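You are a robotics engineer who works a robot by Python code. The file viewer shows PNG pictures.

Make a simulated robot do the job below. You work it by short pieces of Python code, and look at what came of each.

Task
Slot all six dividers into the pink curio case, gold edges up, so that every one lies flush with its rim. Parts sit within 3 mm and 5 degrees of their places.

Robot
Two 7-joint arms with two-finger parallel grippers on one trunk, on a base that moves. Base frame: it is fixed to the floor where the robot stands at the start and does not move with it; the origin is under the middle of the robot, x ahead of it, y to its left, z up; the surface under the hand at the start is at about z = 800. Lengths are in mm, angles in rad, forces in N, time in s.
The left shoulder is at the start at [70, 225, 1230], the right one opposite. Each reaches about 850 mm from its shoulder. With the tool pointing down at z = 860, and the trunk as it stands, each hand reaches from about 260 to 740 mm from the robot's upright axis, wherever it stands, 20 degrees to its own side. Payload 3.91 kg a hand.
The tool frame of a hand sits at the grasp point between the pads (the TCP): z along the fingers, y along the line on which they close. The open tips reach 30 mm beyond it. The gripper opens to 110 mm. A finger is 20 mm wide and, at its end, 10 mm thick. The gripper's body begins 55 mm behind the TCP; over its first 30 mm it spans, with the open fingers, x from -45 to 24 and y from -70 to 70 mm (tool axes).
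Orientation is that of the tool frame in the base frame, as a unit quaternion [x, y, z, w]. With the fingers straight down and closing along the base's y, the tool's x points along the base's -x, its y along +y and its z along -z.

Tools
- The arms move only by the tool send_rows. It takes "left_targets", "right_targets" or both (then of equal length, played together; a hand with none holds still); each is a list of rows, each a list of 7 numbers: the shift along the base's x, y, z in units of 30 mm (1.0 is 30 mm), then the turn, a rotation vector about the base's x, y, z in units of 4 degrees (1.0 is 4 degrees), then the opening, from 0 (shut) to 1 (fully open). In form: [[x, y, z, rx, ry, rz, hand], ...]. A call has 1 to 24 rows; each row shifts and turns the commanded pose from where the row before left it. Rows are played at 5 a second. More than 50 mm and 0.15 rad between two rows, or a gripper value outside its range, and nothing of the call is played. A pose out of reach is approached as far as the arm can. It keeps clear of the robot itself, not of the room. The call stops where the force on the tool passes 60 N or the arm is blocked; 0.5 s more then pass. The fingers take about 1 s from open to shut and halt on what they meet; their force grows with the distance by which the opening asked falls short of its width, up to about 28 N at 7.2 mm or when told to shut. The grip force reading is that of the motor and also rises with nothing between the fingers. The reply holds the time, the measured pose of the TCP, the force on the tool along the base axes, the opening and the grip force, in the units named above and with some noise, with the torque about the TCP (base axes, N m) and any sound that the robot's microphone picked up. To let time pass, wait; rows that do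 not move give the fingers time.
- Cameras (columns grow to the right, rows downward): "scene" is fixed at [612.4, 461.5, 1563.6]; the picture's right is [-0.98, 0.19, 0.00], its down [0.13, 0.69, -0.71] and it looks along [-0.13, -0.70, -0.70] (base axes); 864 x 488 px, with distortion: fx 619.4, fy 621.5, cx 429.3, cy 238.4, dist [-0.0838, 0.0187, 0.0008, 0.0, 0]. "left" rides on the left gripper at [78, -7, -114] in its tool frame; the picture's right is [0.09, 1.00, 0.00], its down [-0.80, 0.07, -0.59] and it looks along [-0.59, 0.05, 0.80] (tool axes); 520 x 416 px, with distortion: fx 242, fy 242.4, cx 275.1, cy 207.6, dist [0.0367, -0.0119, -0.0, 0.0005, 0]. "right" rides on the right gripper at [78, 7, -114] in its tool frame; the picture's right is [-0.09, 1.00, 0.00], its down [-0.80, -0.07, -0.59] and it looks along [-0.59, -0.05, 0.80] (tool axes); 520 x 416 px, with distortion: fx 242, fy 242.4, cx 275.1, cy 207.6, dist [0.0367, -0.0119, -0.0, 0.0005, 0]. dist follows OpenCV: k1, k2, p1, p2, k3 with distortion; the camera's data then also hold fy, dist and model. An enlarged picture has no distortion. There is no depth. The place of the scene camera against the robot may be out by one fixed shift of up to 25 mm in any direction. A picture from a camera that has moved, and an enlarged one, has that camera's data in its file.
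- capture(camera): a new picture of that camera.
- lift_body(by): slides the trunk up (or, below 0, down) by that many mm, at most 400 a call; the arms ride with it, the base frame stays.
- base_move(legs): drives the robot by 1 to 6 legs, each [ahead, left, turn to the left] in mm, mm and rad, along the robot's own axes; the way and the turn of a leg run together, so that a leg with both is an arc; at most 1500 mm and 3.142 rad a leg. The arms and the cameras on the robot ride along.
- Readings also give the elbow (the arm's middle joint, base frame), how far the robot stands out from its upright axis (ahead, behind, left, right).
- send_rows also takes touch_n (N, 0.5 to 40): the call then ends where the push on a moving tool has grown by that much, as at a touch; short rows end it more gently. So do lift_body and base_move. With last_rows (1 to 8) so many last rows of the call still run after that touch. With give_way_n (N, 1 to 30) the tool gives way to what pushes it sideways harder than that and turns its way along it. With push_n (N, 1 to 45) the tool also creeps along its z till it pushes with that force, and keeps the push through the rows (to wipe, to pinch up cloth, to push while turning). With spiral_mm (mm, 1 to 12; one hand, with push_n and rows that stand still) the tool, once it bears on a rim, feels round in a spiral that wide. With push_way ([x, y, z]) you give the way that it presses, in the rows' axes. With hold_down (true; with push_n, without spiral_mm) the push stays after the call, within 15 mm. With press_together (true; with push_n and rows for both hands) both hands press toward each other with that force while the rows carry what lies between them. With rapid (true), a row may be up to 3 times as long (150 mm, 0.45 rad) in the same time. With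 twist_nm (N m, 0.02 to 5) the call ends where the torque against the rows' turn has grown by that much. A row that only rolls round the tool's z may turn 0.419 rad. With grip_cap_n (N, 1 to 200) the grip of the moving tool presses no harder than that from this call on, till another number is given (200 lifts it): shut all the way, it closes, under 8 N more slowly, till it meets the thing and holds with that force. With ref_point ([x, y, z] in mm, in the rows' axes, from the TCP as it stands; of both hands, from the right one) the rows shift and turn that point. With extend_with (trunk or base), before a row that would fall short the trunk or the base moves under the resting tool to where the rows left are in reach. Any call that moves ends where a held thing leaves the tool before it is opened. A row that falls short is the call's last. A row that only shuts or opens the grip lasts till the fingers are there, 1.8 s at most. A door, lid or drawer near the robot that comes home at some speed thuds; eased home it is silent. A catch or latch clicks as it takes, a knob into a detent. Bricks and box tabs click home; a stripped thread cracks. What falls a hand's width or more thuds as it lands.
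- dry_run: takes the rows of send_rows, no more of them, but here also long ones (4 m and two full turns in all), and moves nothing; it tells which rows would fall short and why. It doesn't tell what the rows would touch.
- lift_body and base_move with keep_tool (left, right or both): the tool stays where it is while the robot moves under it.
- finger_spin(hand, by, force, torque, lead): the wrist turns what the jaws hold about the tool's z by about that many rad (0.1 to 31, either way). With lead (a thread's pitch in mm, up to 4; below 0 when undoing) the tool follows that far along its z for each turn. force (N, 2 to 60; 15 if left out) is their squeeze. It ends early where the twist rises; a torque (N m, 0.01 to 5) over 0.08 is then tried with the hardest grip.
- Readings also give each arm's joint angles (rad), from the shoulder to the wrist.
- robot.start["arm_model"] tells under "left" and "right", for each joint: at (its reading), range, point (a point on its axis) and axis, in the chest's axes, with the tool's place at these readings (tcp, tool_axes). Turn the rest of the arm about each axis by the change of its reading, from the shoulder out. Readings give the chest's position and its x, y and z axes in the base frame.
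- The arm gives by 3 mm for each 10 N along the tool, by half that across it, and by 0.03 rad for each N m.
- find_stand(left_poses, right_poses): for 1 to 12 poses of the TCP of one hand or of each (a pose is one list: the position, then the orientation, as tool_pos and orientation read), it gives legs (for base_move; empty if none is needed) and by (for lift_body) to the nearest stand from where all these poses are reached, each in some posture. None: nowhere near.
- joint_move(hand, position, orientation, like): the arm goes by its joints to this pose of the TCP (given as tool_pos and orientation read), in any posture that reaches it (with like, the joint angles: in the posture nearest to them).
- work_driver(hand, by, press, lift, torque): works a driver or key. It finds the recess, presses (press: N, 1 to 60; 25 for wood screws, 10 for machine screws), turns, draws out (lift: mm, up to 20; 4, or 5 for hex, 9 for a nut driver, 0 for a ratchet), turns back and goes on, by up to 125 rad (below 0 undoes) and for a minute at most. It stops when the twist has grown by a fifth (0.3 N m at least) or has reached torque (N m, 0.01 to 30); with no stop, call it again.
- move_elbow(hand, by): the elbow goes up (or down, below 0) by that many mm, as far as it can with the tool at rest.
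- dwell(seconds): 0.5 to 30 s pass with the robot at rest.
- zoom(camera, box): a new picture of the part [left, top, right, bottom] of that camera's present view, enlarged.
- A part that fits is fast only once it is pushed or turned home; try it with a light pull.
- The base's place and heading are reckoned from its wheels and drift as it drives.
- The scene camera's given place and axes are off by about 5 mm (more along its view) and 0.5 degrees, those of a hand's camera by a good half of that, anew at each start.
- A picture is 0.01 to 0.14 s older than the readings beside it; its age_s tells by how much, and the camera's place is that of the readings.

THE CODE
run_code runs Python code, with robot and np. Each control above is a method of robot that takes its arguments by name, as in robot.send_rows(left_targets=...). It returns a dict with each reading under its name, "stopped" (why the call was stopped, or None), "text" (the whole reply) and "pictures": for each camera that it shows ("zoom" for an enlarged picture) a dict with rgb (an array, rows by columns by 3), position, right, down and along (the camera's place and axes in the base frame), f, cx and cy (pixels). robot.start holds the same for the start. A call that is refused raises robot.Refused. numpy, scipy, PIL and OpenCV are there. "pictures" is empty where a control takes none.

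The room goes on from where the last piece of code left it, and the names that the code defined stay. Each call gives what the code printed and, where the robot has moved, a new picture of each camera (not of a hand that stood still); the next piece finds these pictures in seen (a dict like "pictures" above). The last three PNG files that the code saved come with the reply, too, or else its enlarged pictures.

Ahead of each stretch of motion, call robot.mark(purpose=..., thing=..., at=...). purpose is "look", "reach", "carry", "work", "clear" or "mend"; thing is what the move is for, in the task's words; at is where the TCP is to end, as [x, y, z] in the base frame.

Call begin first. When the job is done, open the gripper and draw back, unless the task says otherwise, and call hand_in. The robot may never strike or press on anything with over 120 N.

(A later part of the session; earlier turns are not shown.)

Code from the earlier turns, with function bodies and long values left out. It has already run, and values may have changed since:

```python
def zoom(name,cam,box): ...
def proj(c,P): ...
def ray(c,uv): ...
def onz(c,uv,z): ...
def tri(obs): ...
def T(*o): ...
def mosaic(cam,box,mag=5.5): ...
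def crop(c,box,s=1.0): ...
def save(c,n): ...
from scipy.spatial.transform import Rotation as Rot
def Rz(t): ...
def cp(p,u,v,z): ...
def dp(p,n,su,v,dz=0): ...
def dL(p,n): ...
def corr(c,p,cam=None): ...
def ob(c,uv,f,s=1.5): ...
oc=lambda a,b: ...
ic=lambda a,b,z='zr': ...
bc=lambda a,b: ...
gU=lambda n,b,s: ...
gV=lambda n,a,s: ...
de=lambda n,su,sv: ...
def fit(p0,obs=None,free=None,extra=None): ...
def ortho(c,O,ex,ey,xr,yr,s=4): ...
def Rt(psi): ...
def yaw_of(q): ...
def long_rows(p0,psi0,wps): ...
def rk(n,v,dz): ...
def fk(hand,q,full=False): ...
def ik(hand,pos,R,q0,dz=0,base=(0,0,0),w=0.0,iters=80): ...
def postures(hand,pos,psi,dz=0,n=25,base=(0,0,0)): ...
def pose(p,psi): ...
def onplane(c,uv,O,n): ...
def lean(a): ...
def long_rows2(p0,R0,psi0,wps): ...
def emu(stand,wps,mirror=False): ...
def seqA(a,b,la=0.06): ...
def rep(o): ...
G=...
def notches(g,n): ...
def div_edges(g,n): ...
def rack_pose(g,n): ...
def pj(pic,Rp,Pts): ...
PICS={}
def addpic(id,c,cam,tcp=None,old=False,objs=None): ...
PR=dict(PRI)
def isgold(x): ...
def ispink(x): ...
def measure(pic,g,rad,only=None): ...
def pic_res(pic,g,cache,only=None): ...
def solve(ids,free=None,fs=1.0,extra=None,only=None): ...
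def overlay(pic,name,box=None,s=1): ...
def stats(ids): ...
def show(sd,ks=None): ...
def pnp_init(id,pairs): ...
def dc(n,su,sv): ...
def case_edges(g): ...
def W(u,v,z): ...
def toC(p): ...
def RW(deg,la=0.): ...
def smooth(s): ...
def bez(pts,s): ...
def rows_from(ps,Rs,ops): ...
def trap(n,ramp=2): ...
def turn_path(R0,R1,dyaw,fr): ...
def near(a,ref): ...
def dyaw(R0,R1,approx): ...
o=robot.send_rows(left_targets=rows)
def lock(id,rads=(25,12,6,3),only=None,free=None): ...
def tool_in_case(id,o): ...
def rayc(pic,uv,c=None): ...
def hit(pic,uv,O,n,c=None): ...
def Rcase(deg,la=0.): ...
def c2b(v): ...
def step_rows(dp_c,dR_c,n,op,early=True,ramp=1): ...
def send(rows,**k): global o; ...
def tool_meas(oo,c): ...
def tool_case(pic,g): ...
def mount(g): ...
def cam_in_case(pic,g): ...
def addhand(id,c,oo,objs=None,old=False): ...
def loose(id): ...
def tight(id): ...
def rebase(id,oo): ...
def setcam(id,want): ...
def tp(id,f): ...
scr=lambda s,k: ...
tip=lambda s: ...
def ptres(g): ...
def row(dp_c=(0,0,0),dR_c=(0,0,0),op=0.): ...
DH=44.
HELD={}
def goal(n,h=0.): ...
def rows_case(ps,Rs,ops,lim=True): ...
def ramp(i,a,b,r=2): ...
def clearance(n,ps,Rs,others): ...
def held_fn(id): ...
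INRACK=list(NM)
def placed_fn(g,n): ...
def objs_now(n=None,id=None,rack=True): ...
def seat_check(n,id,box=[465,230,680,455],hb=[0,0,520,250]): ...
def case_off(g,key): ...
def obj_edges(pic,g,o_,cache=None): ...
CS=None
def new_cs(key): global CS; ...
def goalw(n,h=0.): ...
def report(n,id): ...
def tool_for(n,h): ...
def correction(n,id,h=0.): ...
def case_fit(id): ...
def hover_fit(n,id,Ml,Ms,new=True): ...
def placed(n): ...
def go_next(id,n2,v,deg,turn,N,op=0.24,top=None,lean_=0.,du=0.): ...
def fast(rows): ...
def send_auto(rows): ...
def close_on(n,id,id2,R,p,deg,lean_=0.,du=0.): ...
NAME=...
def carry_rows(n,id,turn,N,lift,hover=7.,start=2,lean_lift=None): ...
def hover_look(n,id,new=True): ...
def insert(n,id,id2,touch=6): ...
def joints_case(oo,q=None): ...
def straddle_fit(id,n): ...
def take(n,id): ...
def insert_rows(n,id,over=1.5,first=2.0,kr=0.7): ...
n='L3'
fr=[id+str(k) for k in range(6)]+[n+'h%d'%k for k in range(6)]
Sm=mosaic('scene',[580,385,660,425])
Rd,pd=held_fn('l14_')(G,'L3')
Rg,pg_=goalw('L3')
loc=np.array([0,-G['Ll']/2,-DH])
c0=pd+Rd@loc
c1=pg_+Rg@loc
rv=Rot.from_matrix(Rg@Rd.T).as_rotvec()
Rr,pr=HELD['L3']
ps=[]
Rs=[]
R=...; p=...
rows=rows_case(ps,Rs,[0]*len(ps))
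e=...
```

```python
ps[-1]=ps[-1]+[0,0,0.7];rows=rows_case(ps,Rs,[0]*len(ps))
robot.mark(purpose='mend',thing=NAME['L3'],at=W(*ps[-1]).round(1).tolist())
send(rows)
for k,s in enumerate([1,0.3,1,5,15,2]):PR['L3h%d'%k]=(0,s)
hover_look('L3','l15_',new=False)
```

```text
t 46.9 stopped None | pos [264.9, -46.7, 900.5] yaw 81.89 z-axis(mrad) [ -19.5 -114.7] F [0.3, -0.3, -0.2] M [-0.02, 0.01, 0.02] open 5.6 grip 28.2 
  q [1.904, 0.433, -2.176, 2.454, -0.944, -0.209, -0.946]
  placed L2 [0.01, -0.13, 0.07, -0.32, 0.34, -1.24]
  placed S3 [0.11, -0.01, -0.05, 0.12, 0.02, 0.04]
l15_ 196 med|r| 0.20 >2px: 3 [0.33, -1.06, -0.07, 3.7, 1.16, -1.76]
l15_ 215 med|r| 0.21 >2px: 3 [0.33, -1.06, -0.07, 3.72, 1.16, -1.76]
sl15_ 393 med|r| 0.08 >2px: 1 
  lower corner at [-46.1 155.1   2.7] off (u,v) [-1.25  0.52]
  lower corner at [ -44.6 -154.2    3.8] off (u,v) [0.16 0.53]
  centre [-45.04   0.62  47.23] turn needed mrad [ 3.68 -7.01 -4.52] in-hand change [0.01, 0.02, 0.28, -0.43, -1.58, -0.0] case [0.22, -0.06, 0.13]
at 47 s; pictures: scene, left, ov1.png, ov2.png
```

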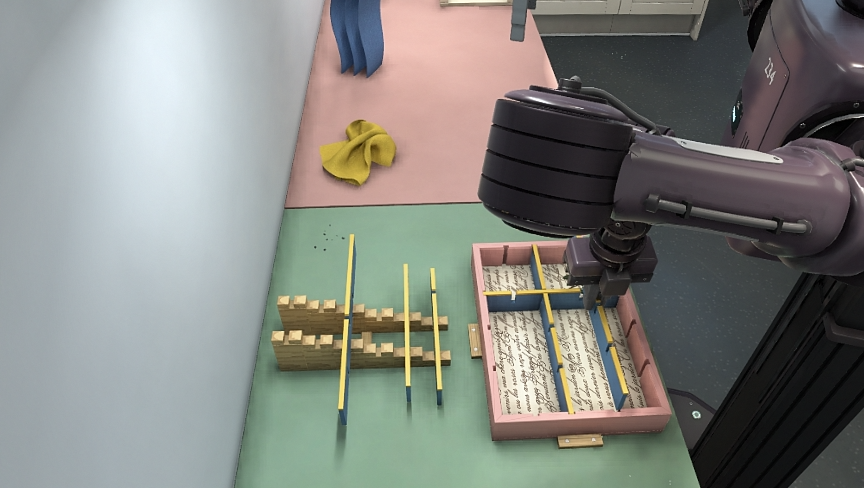

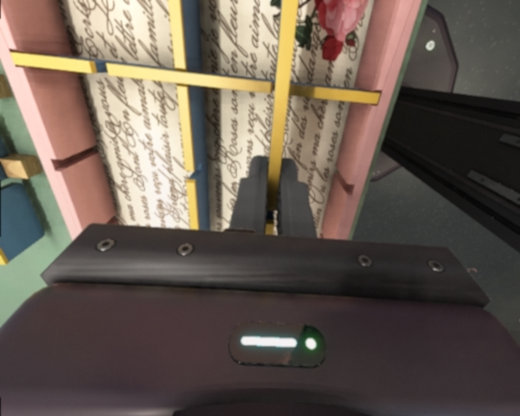

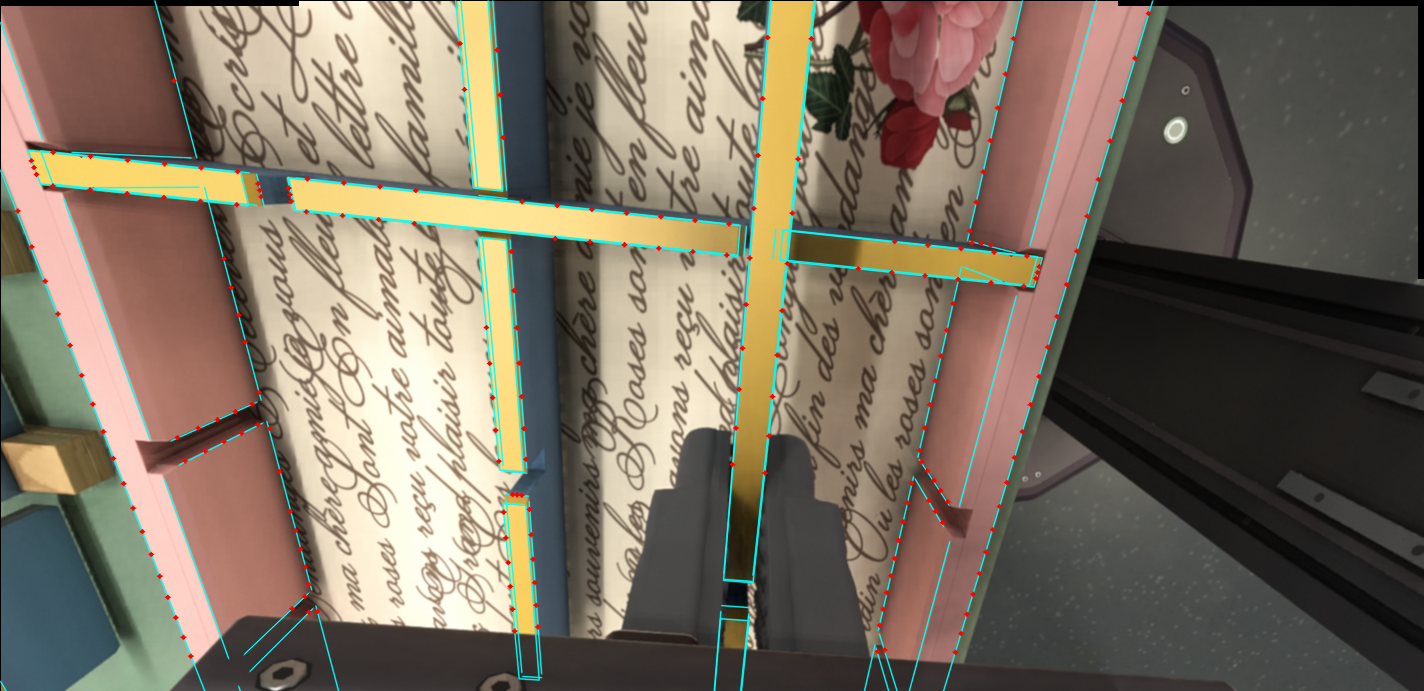

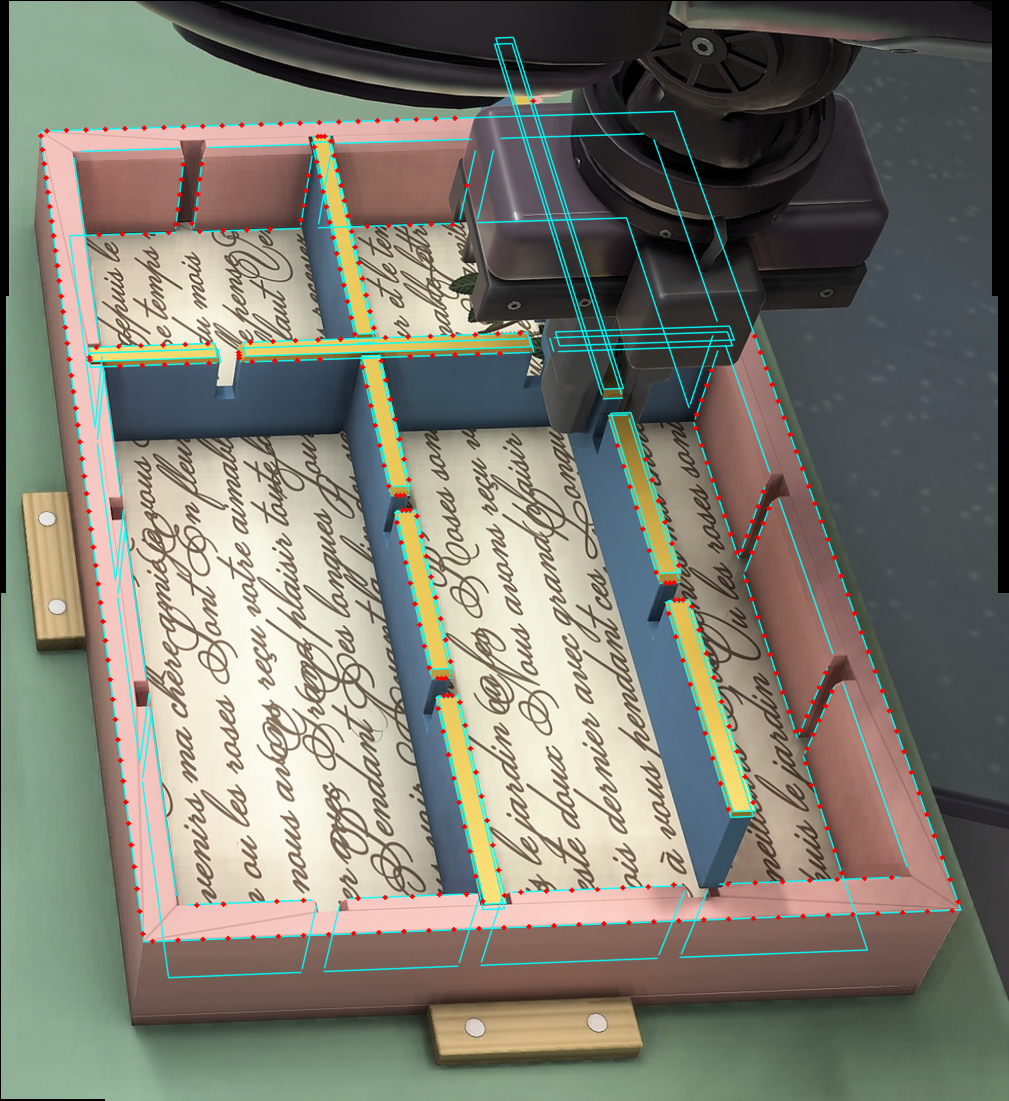

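```python
robot.mark(purpose='mend',thing=NAME['L3'],at=(np.array(o['left_tool_pos'])+[0,0,-8]).round(1).tolist())
send([row((0.35,-0.5,-1.5),(0.001,0,-0.0027)),row((0,0,-3.3)),row((0,0,-3.3))],touch_n=6)
hover_look('L3','l16_',new=False)
```

```text
t 48.0 stopped None | pos [265.1, -48.3, 891.5] yaw 81.80 z-axis(mrad) [ -15.2 -113.5] F [-0.2, -1.3, -0.2] M [-0.02, 0.04, -0.01] open 5.6 grip 28.1 
  q [1.878, 0.415, -2.192, 2.436, -0.939, -0.241, -0.953]
  placed L2 [0.01, -0.13, 0.07, -0.27, 0.36, -1.25]
  placed S3 [0.11, -0.01, -0.05, 0.1, 0.05, 0.06]
l16_ 191 med|r| 0.23 >2px: 7 [0.21, -0.06, -0.07, 2.85, 2.15, -1.14]
l16_ 212 med|r| 0.24 >2px: 8 [0.22, -0.06, -0.07, 2.85, 2.2, -1.17]
sl16_ 390 med|r| 0.08 >2px: 3 
  lower corner at [-45.6 154.5  -6. ] off (u,v) [-0.76 -0.1 ]
  lower corner at [ -44.6 -154.8   -5.3] off (u,v) [ 0.15 -0.1 ]
  centre [-44.96  -0.05  38.35] turn needed mrad [ 2.47 -3.4  -2.94] in-hand change [0.09, 0.03, 0.33, -0.9, 0.02, 0.49] case [0.22, -0.05, 0.13]
at 48 s; pictures: scene, left, ov1.png, ov2.png
```

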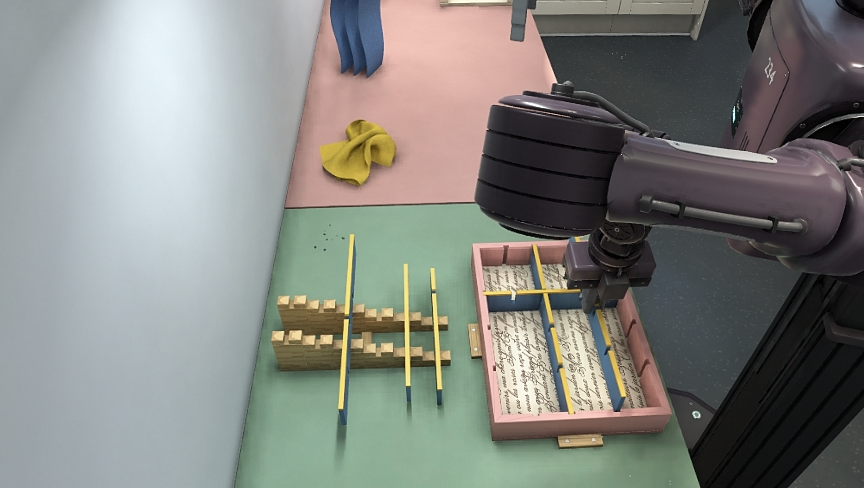

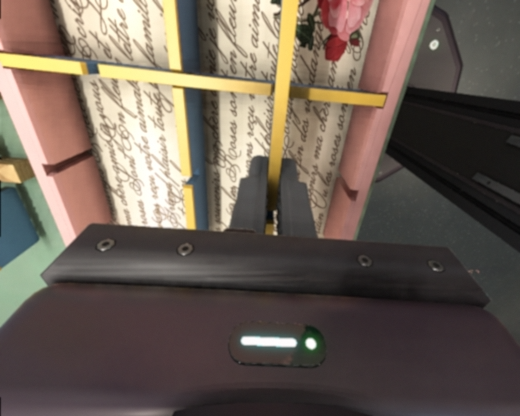

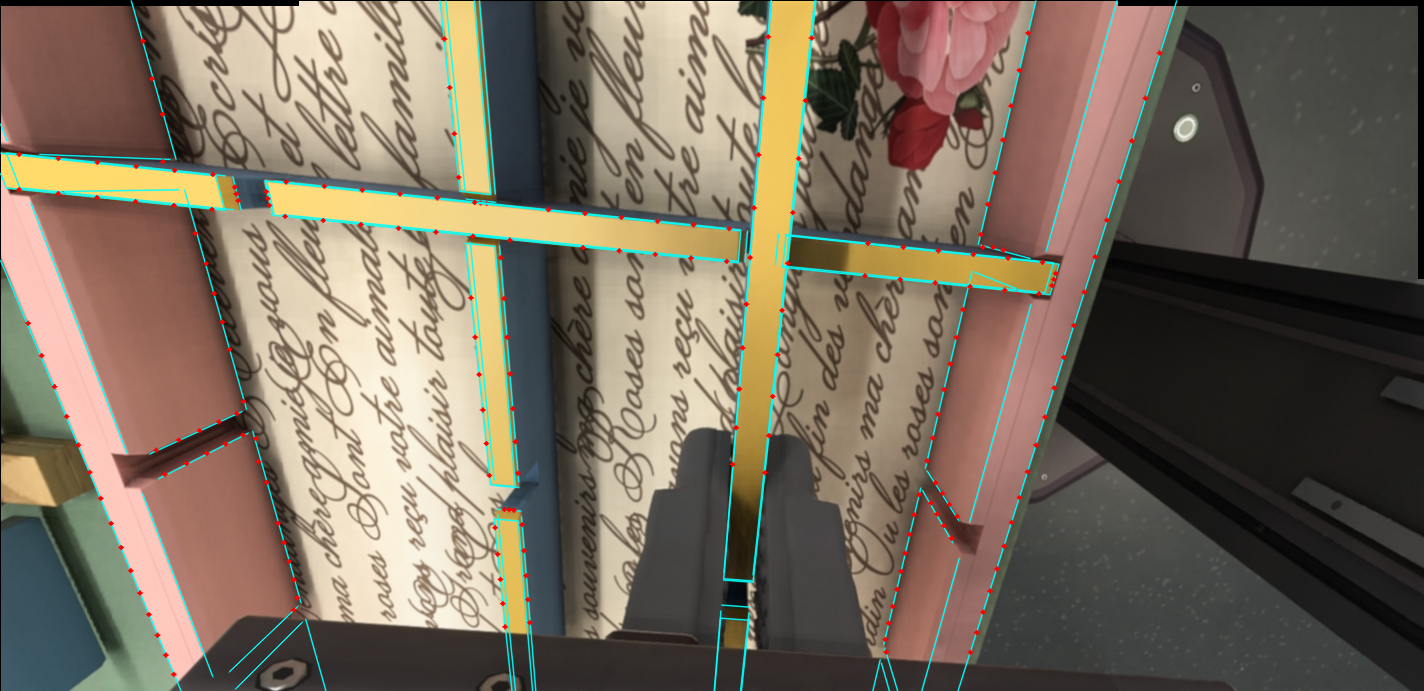

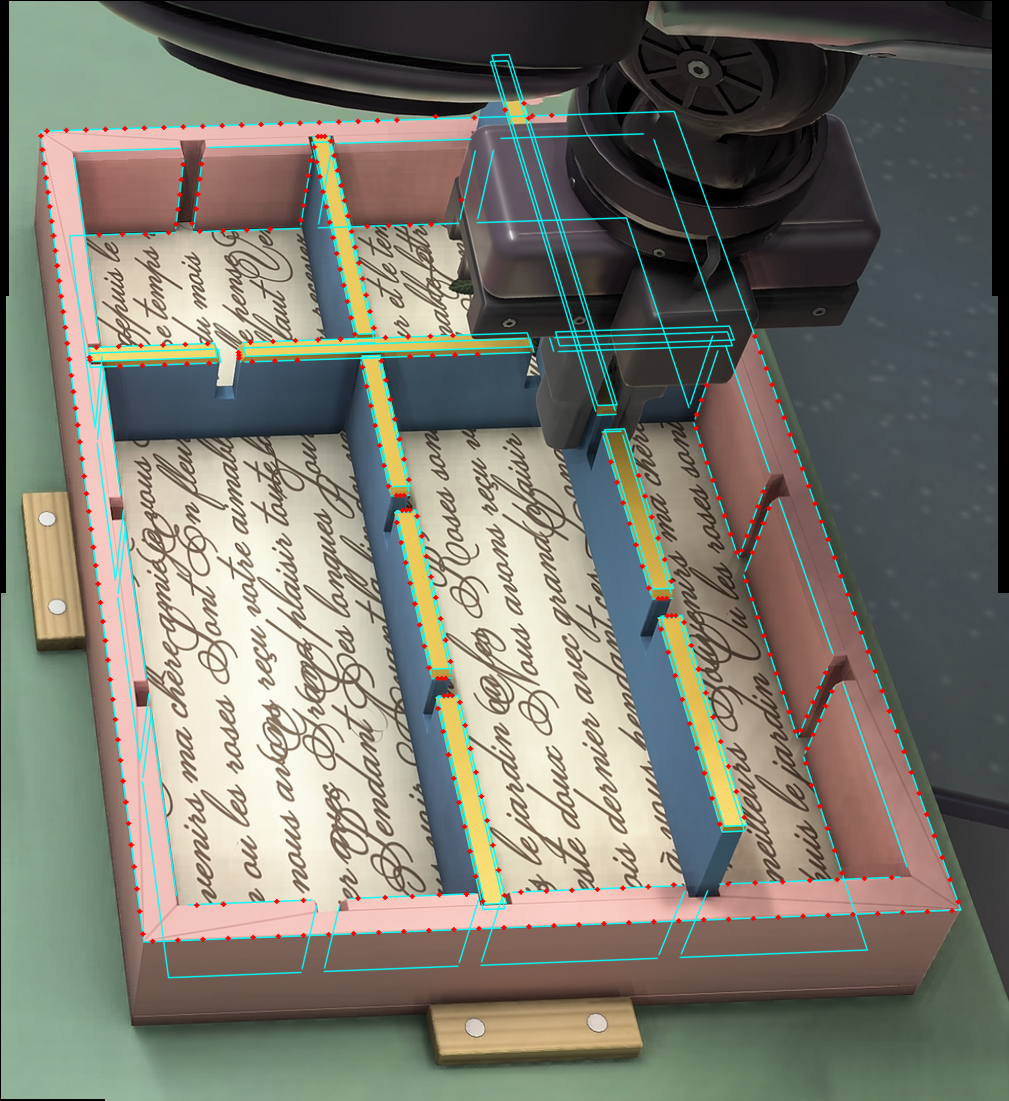

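```python
def finish(n,id,id2,touch=6,purpose='carry',over=1.5):
    d,r=correction(n,id);k=int(np.ceil((-d[2]+over)/5));print(d,r*1000)
    rows=[row((d[0]/k,d[1]/k,(d[2]-over)/k),r*0.5/k)]*k
    robot.mark(purpose=purpose,thing=NAME[n],at=(np.array(o['left_tool_pos'])+c2b(d)).round(1).tolist())
    z0=o['left_tool_pos'][2];send(rows,touch_n=touch);print('went down',z0-o['left_tool_pos'][2],'of',-d[2])
    hover_look(n,id2,new=False)
finish('L3','l16_','l17_')
```

```text
[  0.12  -0.02 -38.37] [ 2.47 -3.4  -2.94]
t 50.1 stopped None | pos [264.3, -48.5, 853.0] yaw 81.54 z-axis(mrad) [ -12.6 -113.7] F [1.3, -0.1, 3.8] M [-0.02, -0.01, -0.09] open 5.6 grip 28.2 
  q [1.712, 0.414, -2.231, 2.342, -0.927, -0.368, -1.056]
went down 38.5 of 38.36943927721359
  placed L2 [0.03, -0.13, 0.07, -0.3, 0.2, -0.97]
  placed S3 [-0.16, -0.11, 0.1, 0.06, 0.34, 0.5]
l17_ 149 med|r| 0.23 >2px: 6 [0.22, 0.01, -0.14, 4.08, 2.17, -0.3]
l17_ 164 med|r| 0.19 >2px: 5 [0.21, 0.02, -0.14, 4.12, 1.99, -0.33]
sl17_ 303 med|r| 0.09 >2px: 1 
  lower corner at [-45.4 154.4 -44. ] off (u,v) [-0.56 -0.24]
  lower corner at [ -45.3 -155.   -43.7] off (u,v) [-0.44 -0.24]
  centre [-45.3   -0.24   0.17] turn needed mrad [ 0.87 -0.59 -0.37] in-hand change [0.13, 0.02, 0.02, -0.61, -1.42, 0.59] case [0.2, -0.05, -0.12]
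at 50 s; pictures: scene, left, ov1.png, ov2.png
```

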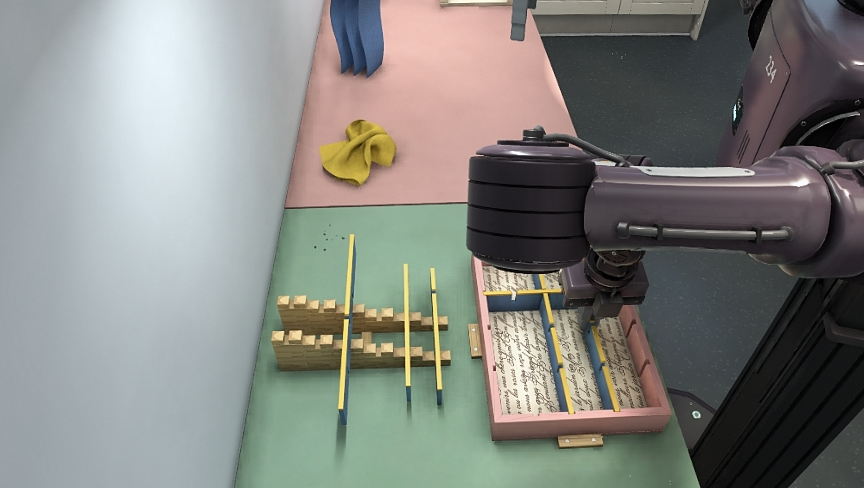

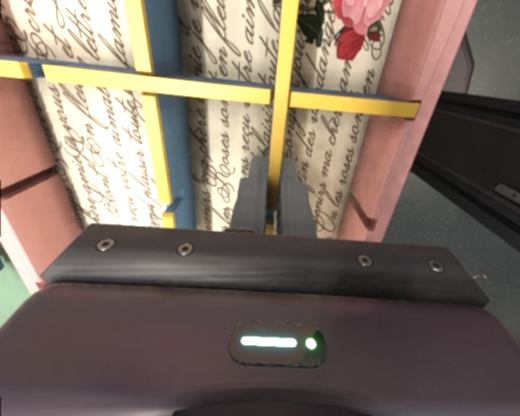

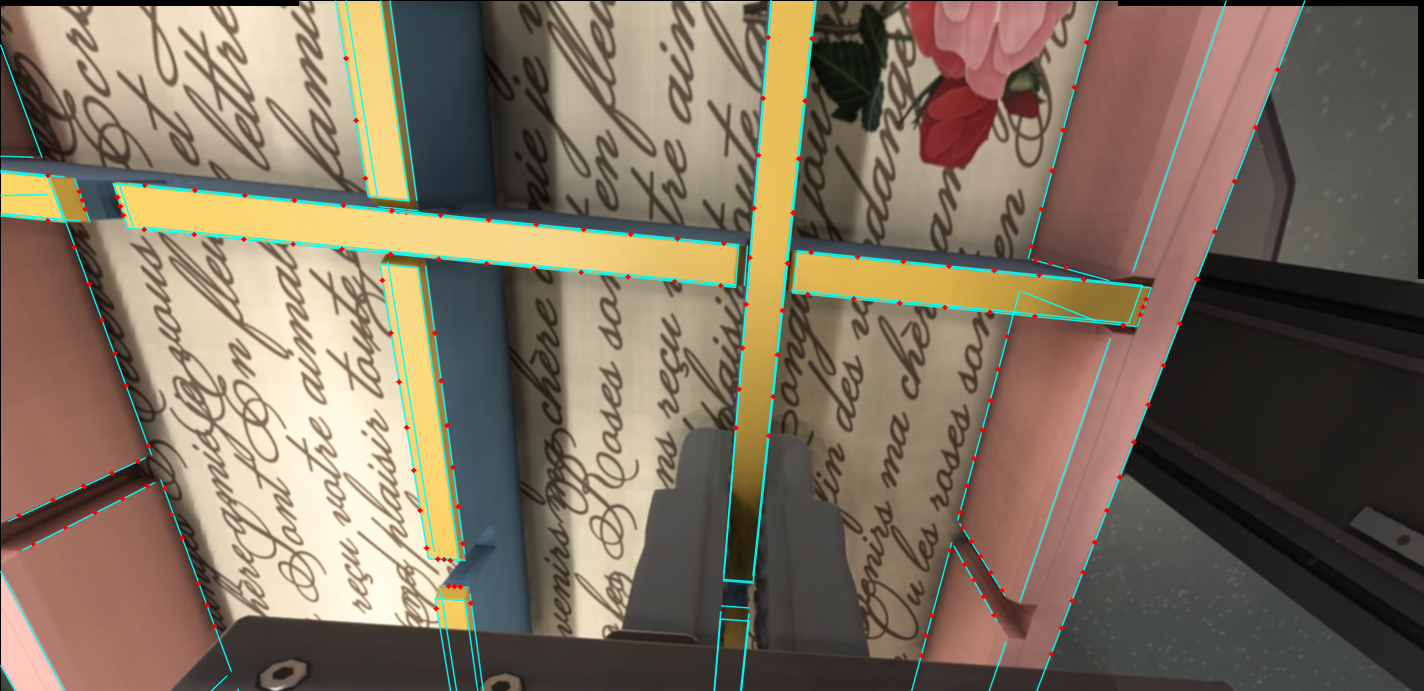

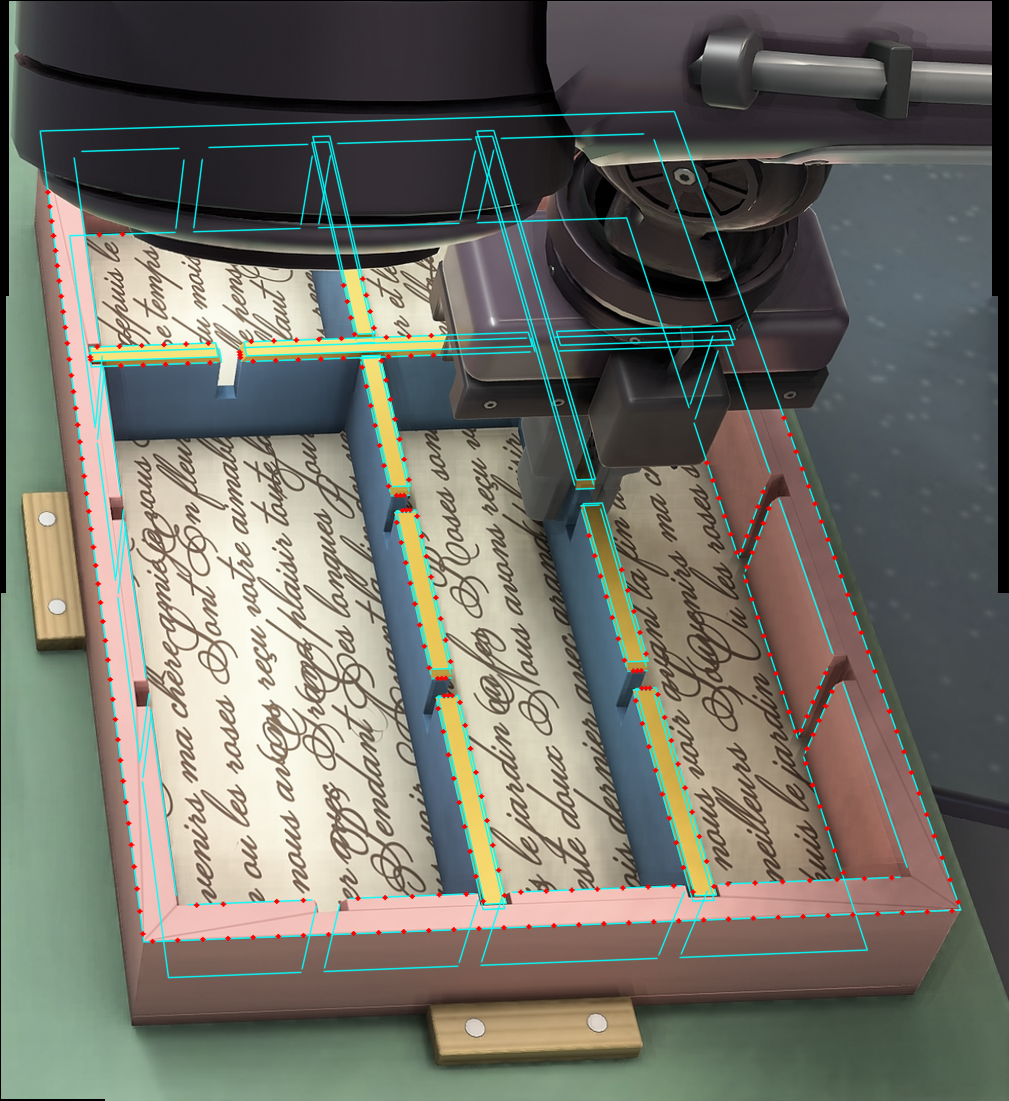

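```python
rows,p1=go_next('l17_','S1',10,90,0,16)
robot.mark(purpose='clear',thing=NAME['L3'],at=o['left_tool_pos'])
send([row(op=0.24)]);placed('L3')
robot.mark(purpose='reach',thing=NAME['S1'],at=W(*p1).round(1).tolist())
send_auto(rows);R,p=straddle_fit('l18_','S1')
```

```text
[[-45.4 -45.4 -45.4 -35.8 -16.6  12.2  41.   69.8  98.6 127.4 156.2 175.4 185.  185.  185.  185.  185. ]
 [ -6.7  -6.7  -6.7  -6.   -4.6  -2.5  -0.4   1.6   3.7   5.8   7.9   9.3  10.   10.   10.   10.   10. ]
 [-26.4 -14.3   9.9  22.3  22.9  23.5  24.1  24.7  25.   25.   25.   25.   18.7   6.   -6.7 -19.3 -25.6]
 [  0.    0.    0.    0.    0.1   0.2   0.3   0.4   0.6   0.7   0.8   0.9   1.    1.    1.    1.    1. ]]
[0.96 0.07 0.81 0.18 0.03 0.   0.24] every row is in reach
t 51.2 stopped None | pos [262.7, -48.8, 852.8] yaw 81.54 z-axis(mrad) [ -13.7 -109.4] F [-0.2, -0.5, -0.3] M [-0.02, -0.04, 0.0] open 26.8 grip 0.1 
  q [1.712, 0.412, -2.229, 2.34, -0.927, -0.365, -1.054]
t 54.8 stopped None | pos [496.0, -63.8, 852.1] yaw 81.49 z-axis(mrad) [-1.9 -6.9] F [0.1, 0.2, 0.2] M [0.0, 0.0, -0.03] open 26.8 grip 0.1 
  q [1.772, 0.543, -2.239, 1.719, -0.984, 0.089, -1.679]
l18_ 42 med|r| 0.35 >2px: 2 [0.44, -0.83, -0.17, 0.36, 1.33, -0.37]
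tool [186.24  11.12   2.86] divider u,z 185.01607114047468 0.35491812079289337 rot [array([-6.48,  3.98, -0.2 ])] reading [185.75  12.59   2.98]
at 55 s; pictures: scene, left, ov.png
```

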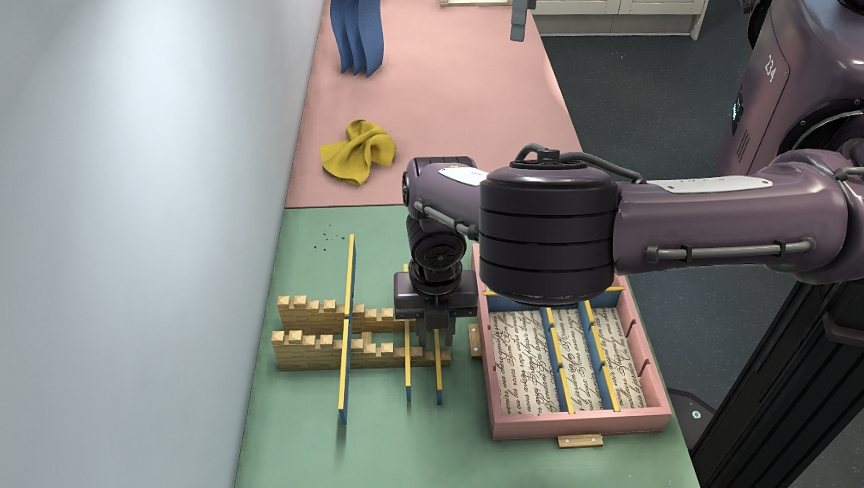

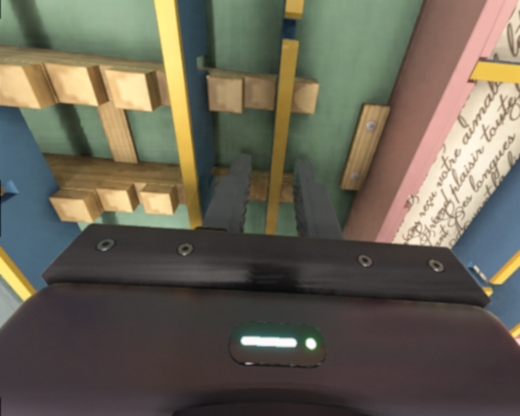

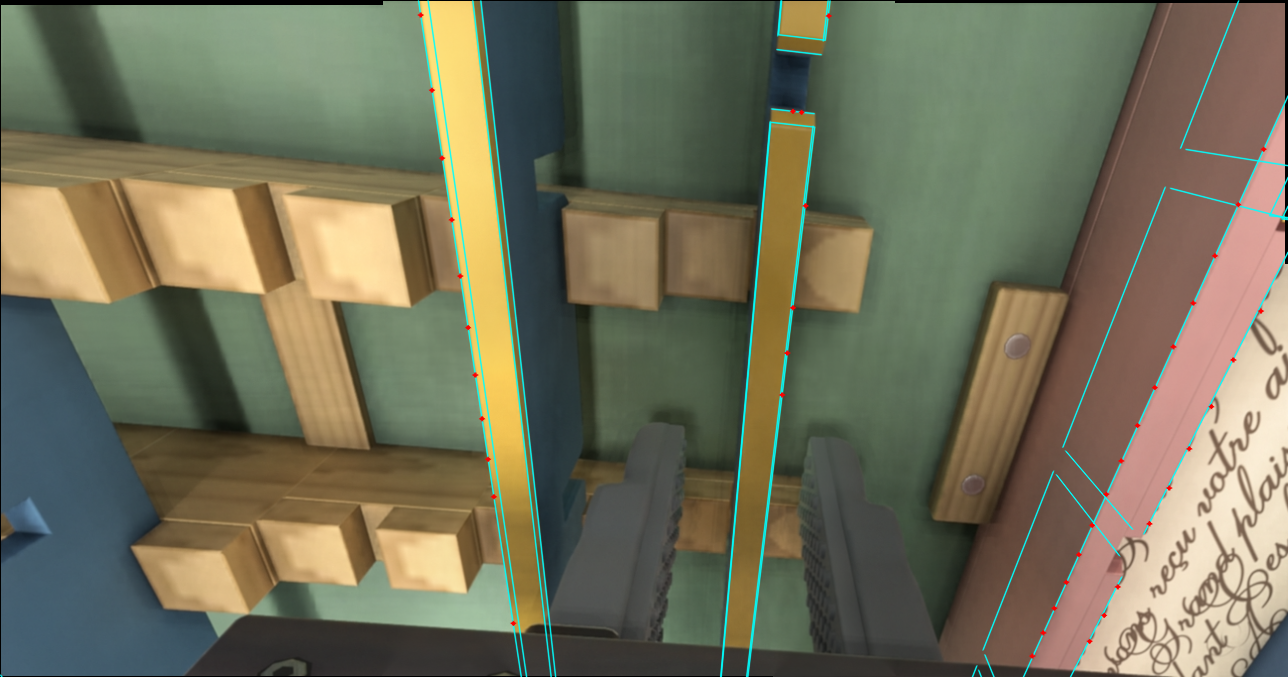

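```python
def isgold(x): return (x[...,0]>108)&(x[...,0]-x[...,2]>68)&(x[...,1]>0.62*x[...,0])&(x[...,2]<0.53*x[...,0])
def close_on(n,id,id2,R,p,deg):
    dR=0.4*(Rcase(deg)*Rot.from_matrix(R).inv()).as_rotvec();d=np.array([G[n+'u']-p[0],0,min(0,G[n+'z']+3.5-p[2])])
    robot.mark(purpose='reach',thing=NAME[n],at=W(*(p+d)).round(1).tolist())
    send([row(d,dR,0.17),row(op=0)])
    Ml=mosaic('left',[0,0,520,245],mag=2.8);addhand(id2,Ml,o,objs_now());PICS[id2]['cs']=CS;loose(id2)
    lock(id2,rads=(12,6,3));tight(id2)
    R,p=tool_case(PICS[id2],G);print('tool',p,(Rot.from_matrix(R)*Rcase(deg).inv()).as_rotvec()*1000)
    overlay(PICS[id2],'ov');take(n,id2)
def carry_rows(n,id,turn,N,lift,hover=5.,start=3,tail=3):
    R0,p0=tool_case(PICS[id],G);R1,p1=tool_for(n,DH+hover)
    R0=Rot.from_matrix(R0);R1=Rot.from_matrix(R1);top=max(p0[2]+lift,p1[2]+22);ps=[];fr=[]
    for i in range(N+1):
        h=ramp(i,start,N-tail,2);l=(top-p0[2])*ramp(i,0,6,1);z=p0[2]+l+(p1[2]-top)*ramp(i,N-tail-3,N,1)
        ps.append(np.r_[p0[:2]*(1-h)+p1[:2]*h,z]);fr.append(ramp(i,start+1 if turn else start,N-tail,1))
    Rs=turn_path(R0,R1,dyaw(R0,R1,turn),fr);clearance(n,ps,Rs,[k for k in INRACK if k!=n])
    rows=rows_case(ps,Rs,[0]*(N+1),False);print(np.abs(np.array(rows)).max(0),fast(rows),robot.dry_run(left_targets=rows)['text'])
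    return rows,p1
close_on('S1','l18_','l19_',R,p,90)
rows,p1=carry_rows('S1','l19_',90,19,80)
```

```text
t 55.7 stopped None | pos [494.6, -64.1, 852.5] yaw 81.49 z-axis(mrad) [-1.1  4.3] F [0.3, 0.1, 0.4] M [0.0, -0.01, -0.04] open 5.6 grip 28.1 
  q [1.772, 0.538, -2.239, 1.719, -0.993, 0.091, -1.674]
l19_ 73 med|r| 0.22 >2px: 4 [0.38, -0.94, 0.38, -2.78, -7.81, 0.31]
tool [184.86  11.05   3.63] [ 3.11 -5.06  0.74]
in hand [11.11 -0.13  3.25] pitch 3.1069949278577926
clear [(999, 185), (999, 185), (17, 185), (33, 183), (48, 178), (63, 175), (36, 175), (36, 173), (36, 171), (36, 167), (36, 162), (36, 155), (36, 146), (33, 134), (26, 122), (20, 114), (14, 109), (8, 109), (5, 109)]
[0.56 0.29 0.53 0.01 0.01 2.04 0.  ] False every row is in reach
at 56 s; pictures: scene, left, ov.png
```

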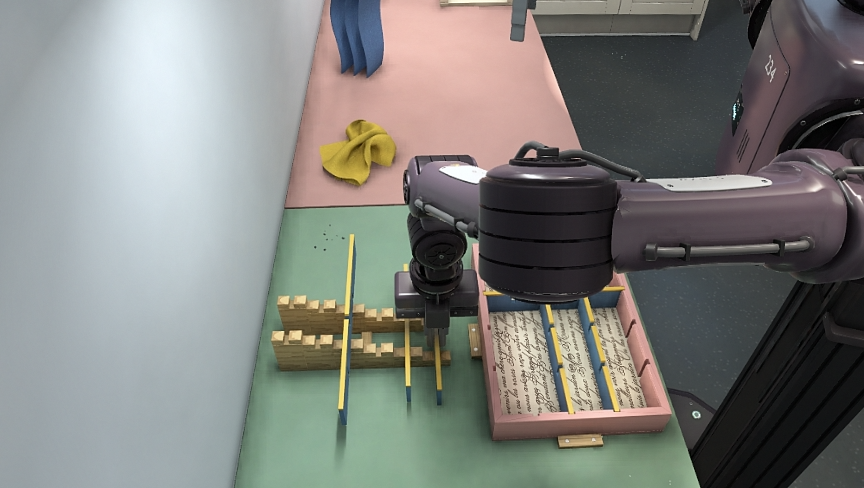

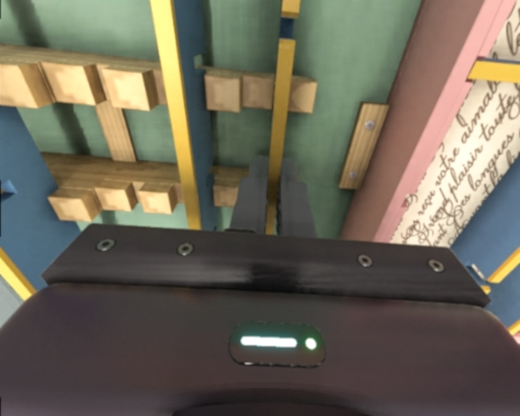

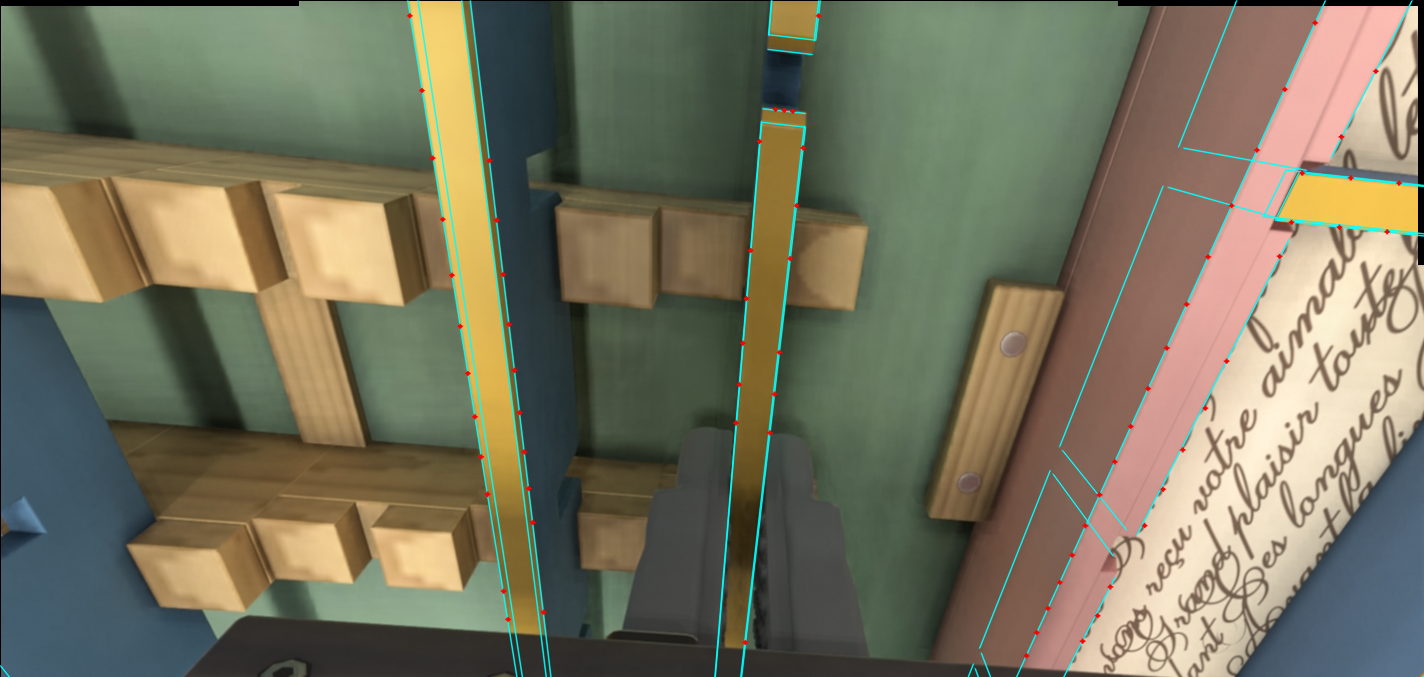

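```python
t_=robot.dry_run(left_targets=rows+[row((0,0,-17))]*3)['text'];print(t_);assert t_.startswith('every')
robot.mark(purpose='carry',thing=NAME['S1'],at=W(*p1).round(1).tolist())
send_auto(rows);print(toC(o['left_tool_pos']),p1);hover_look('S1','l20_')
```

```text
every row is in reach
t 59.9 stopped None | pos [311.3, 32.1, 900.8] yaw 171.40 z-axis(mrad) [-2.3 -3.8] F [0.5, -0.3, -0.1] M [0.01, -0.01, 0.01] open 5.6 grip 27.7 
  q [1.623, 0.888, -1.95, 2.492, -1.33, -0.25, 0.309]
[-11.14  80.03  51.68] [-10.9   79.78  52.28]
  placed L2 [-0.02, -0.07, 0.06, -0.62, 0.12, -1.02]
  placed S3 [-0.22, -0.09, 0.08, 0.08, 0.24, 0.41]
  placed L3 [0.0, 0.0, 0.0, 0.0, 0.0, 0.0]
l20_ 236 med|r| 0.37 >2px: 3 [0.25, -0.01, 0.33, -0.01, -1.5, -0.59]
l20_ 257 med|r| 0.35 >2px: 2 [0.24, -0.01, 0.33, -0.05, -1.63, -0.57]
sl20_ 180 med|r| 0.09 >2px: 0 
  lower corner at [109.7  79.2   5.2] off (u,v) [-0.17 -0.69]
  lower corner at [-109.7   80.2    4.4] off (u,v) [-0.16  0.32]
  centre [-0.15 79.92 48.79] turn needed mrad [4.5  3.98 4.58] in-hand change [0.1, 0.07, -0.16, -0.23, 1.28, 0.76] case [0.2, -0.07, 0.18]
at 60 s; pictures: scene, left, ov1.png, ov2.png
```

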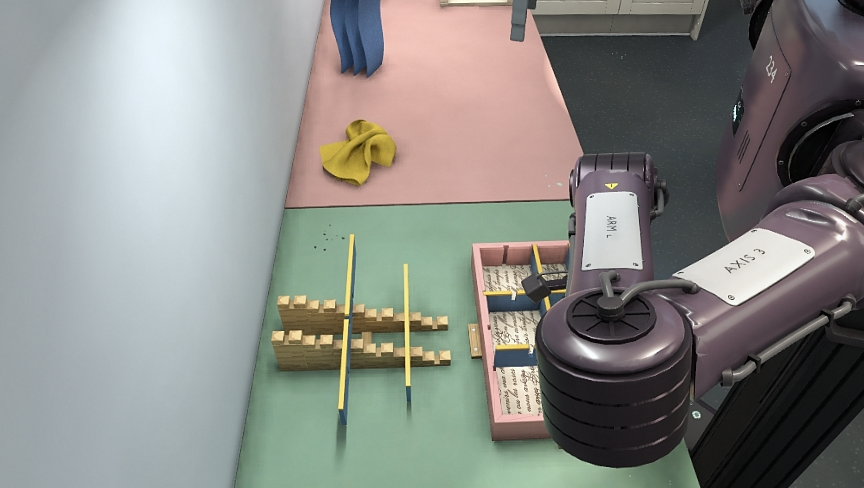

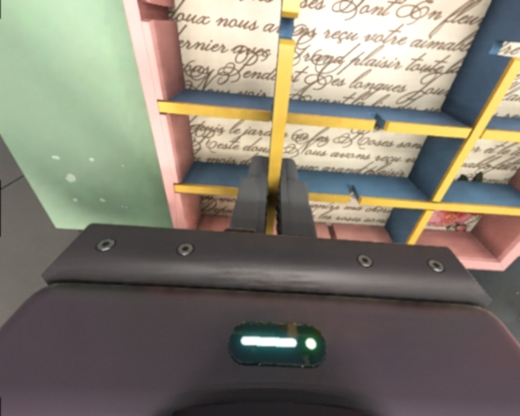

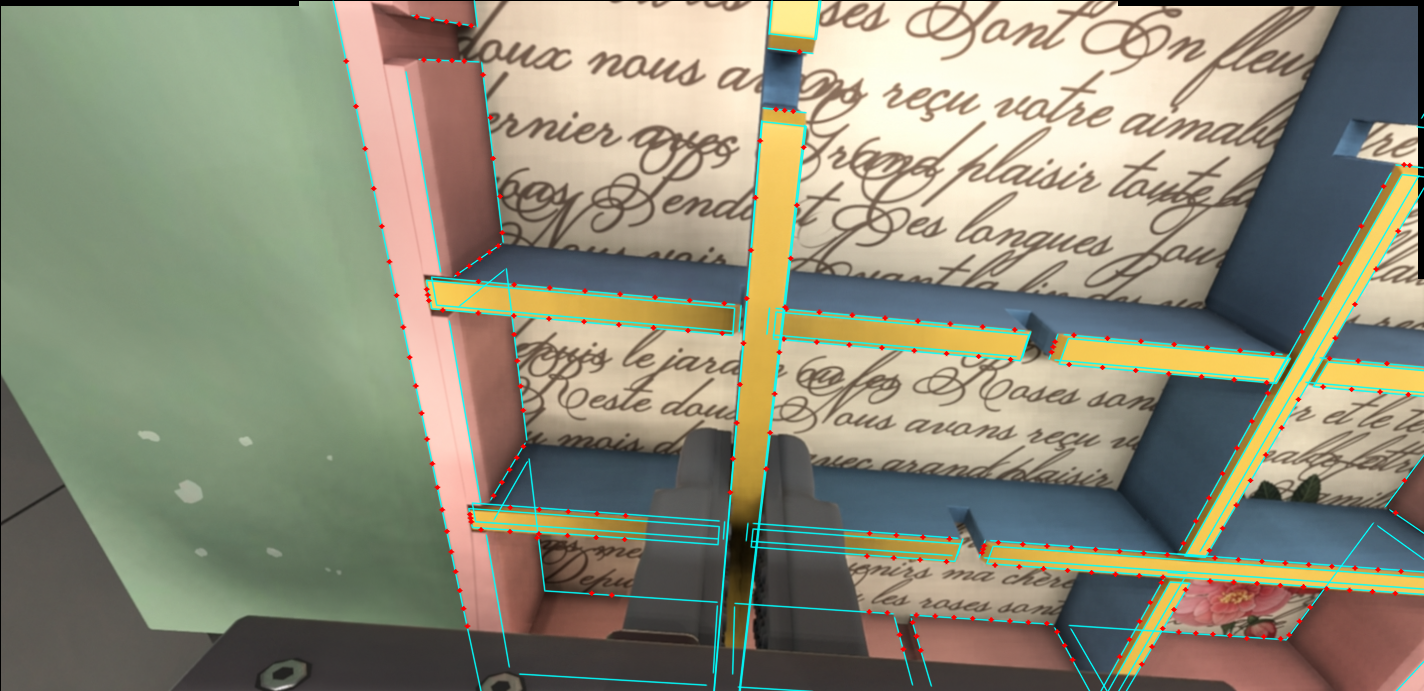

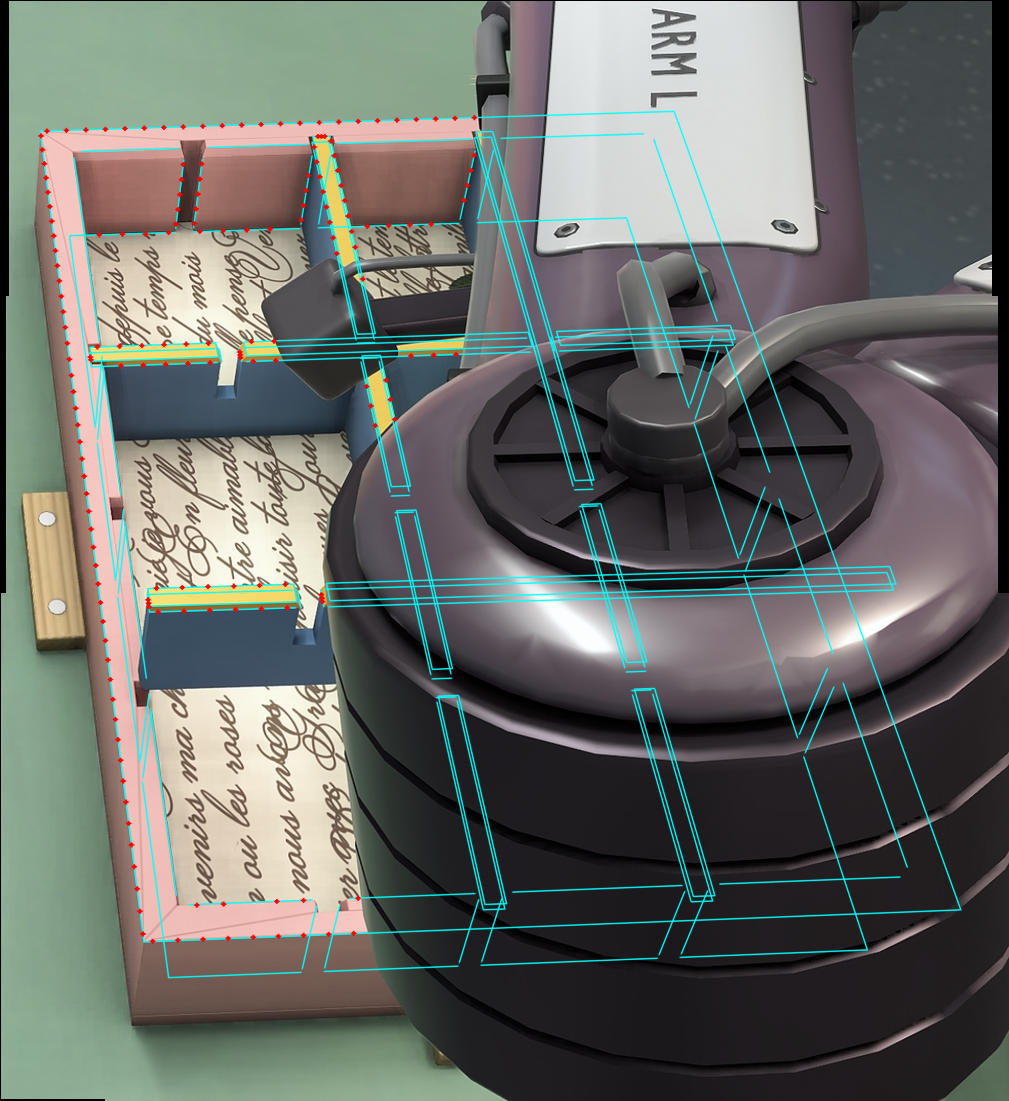

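```python
def enter(n,id,id2,depth=5.,kr=0.5,kp=0.8):
    d,r=correction(n,id,DH-depth);R,p=held_fn(id)(G,n);Rg,pg_=goalw(n)
    low=(pg_+Rg@[0,0,-DH])-(p+R@[0,0,-DH]);r=r*kr
    print('shift',low[:2]*kp,d[2],'turn',r*1000)
    robot.mark(purpose='carry',thing=NAME[n],at=(np.array(o['left_tool_pos'])+c2b(d)).round(1).tolist())
    piv=-np.cross(r,[0,0,-47])
    send([row((low[0]*kp+piv[0],low[1]*kp+piv[1],-2.5),r)]+[row((0,0,(d[2]+2.5)/2))]*2,touch_n=6)
    for k,s in enumerate([1,0.3,1,5,15,2]):PR[n+'h%d'%k]=(0,s)
    hover_look(n,id2,new=False)
    R,p=held_fn(id2)(G,n);L=(G['Ls'] if n[0]=='S' else G['Ll'])/2
    return max((p+R@[0,s*L,-DH])[2] for s in(-1,1))<-2.8 and abs(G[n+'h4'])<12
ok=enter('S1','l20_','l21_');print(ok)
if ok: finish('S1','l21_','l22_')
```

```text
shift [0.13 0.15] -9.743847399152962 turn [2.25 1.99 2.29]
t 60.9 stopped None | pos [310.4, 31.6, 890.8] yaw 171.74 z-axis(mrad) [-2.1 -1.9] F [0.2, 0.2, 0.3] M [-0.02, -0.01, -0.01] open 5.6 grip 28.0 
  q [1.665, 0.857, -2.049, 2.471, -1.258, -0.274, 0.304]
  placed L2 [-0.03, -0.07, 0.07, -0.6, 0.11, -0.93]
  placed S3 [-0.21, -0.05, 0.06, 0.04, -0.1, 0.01]
  placed L3 [0.0, 0.0, 0.0, 0.0, 0.0, 0.0]
l21_ 215 med|r| 0.42 >2px: 3 [0.76, 0.73, 0.28, 0.69, -0.38, -0.59]
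l21_ 236 med|r| 0.36 >2px: 3 [0.75, 0.71, 0.29, 0.81, -0.41, -0.65]
sl21_ 169 med|r| 0.09 >2px: 2 
  lower corner at [109.5  80.2  -4.5] off (u,v) [-0.34  0.31]
  lower corner at [-109.8   79.4   -5.8] off (u,v) [-0.33 -0.44]
  centre [-0.39 79.95 38.85] turn needed mrad [ 2.41  5.51 -3.38] in-hand change [0.11, 0.07, -0.13, -0.25, 3.34, 0.54] case [0.2, -0.07, 0.19]
True
[  0.6   -0.01 -38.79] [ 2.41  5.51 -3.38]
t 63.6 stopped stopped in row 9 (left hand): the force on the tool changed by as much as was asked; the commanded pose now lies on the row's line, as far along as the tool got | pos [310.4, 32.2, 853.1] yaw 171.62 z-axis(mrad) [-4.1 -1.7] F [-1.3, -0.4, -0.5] M [-0.02, 0.0, -0.05] open 5.6 grip 27.8 
  q [1.559, 0.841, -2.103, 2.381, -1.182, -0.386, 0.213]
went down 37.69999999999993 of 38.78886680497187
  placed L2 [-0.05, -0.07, 0.07, -0.55, 0.14, -0.8]
  placed S3 [-0.21, -0.08, 0.08, 0.08, 0.19, 0.34]
  placed L3 [0.0, 0.0, 0.0, 0.0, 0.0, 0.0]
l22_ 121 med|r| 0.20 >2px: 3 [1.11, 0.02, -0.26, 0.48, -2.3, -0.1]
l22_ 146 med|r| 0.17 >2px: 4 [1.1, 0.04, -0.28, 0.26, -2.32, -0.01]
sl22_ 176 med|r| 0.08 >2px: 1 
  lower corner at [110.3  80.3 -43.6] off (u,v) [0.41 0.34]
  lower corner at [-109.1   80.1  -44.4] off (u,v) [0.41 0.2 ]
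  centre [ 0.46 80.25 -0.  ] turn needed mrad [ 1.79  3.31 -0.63] in-hand change [0.1, 0.09, 0.03, 0.11, 2.08, 0.82] case [0.21, -0.07, 0.16]
at 64 s; pictures: scene, left, ov1.png, ov2.png
```

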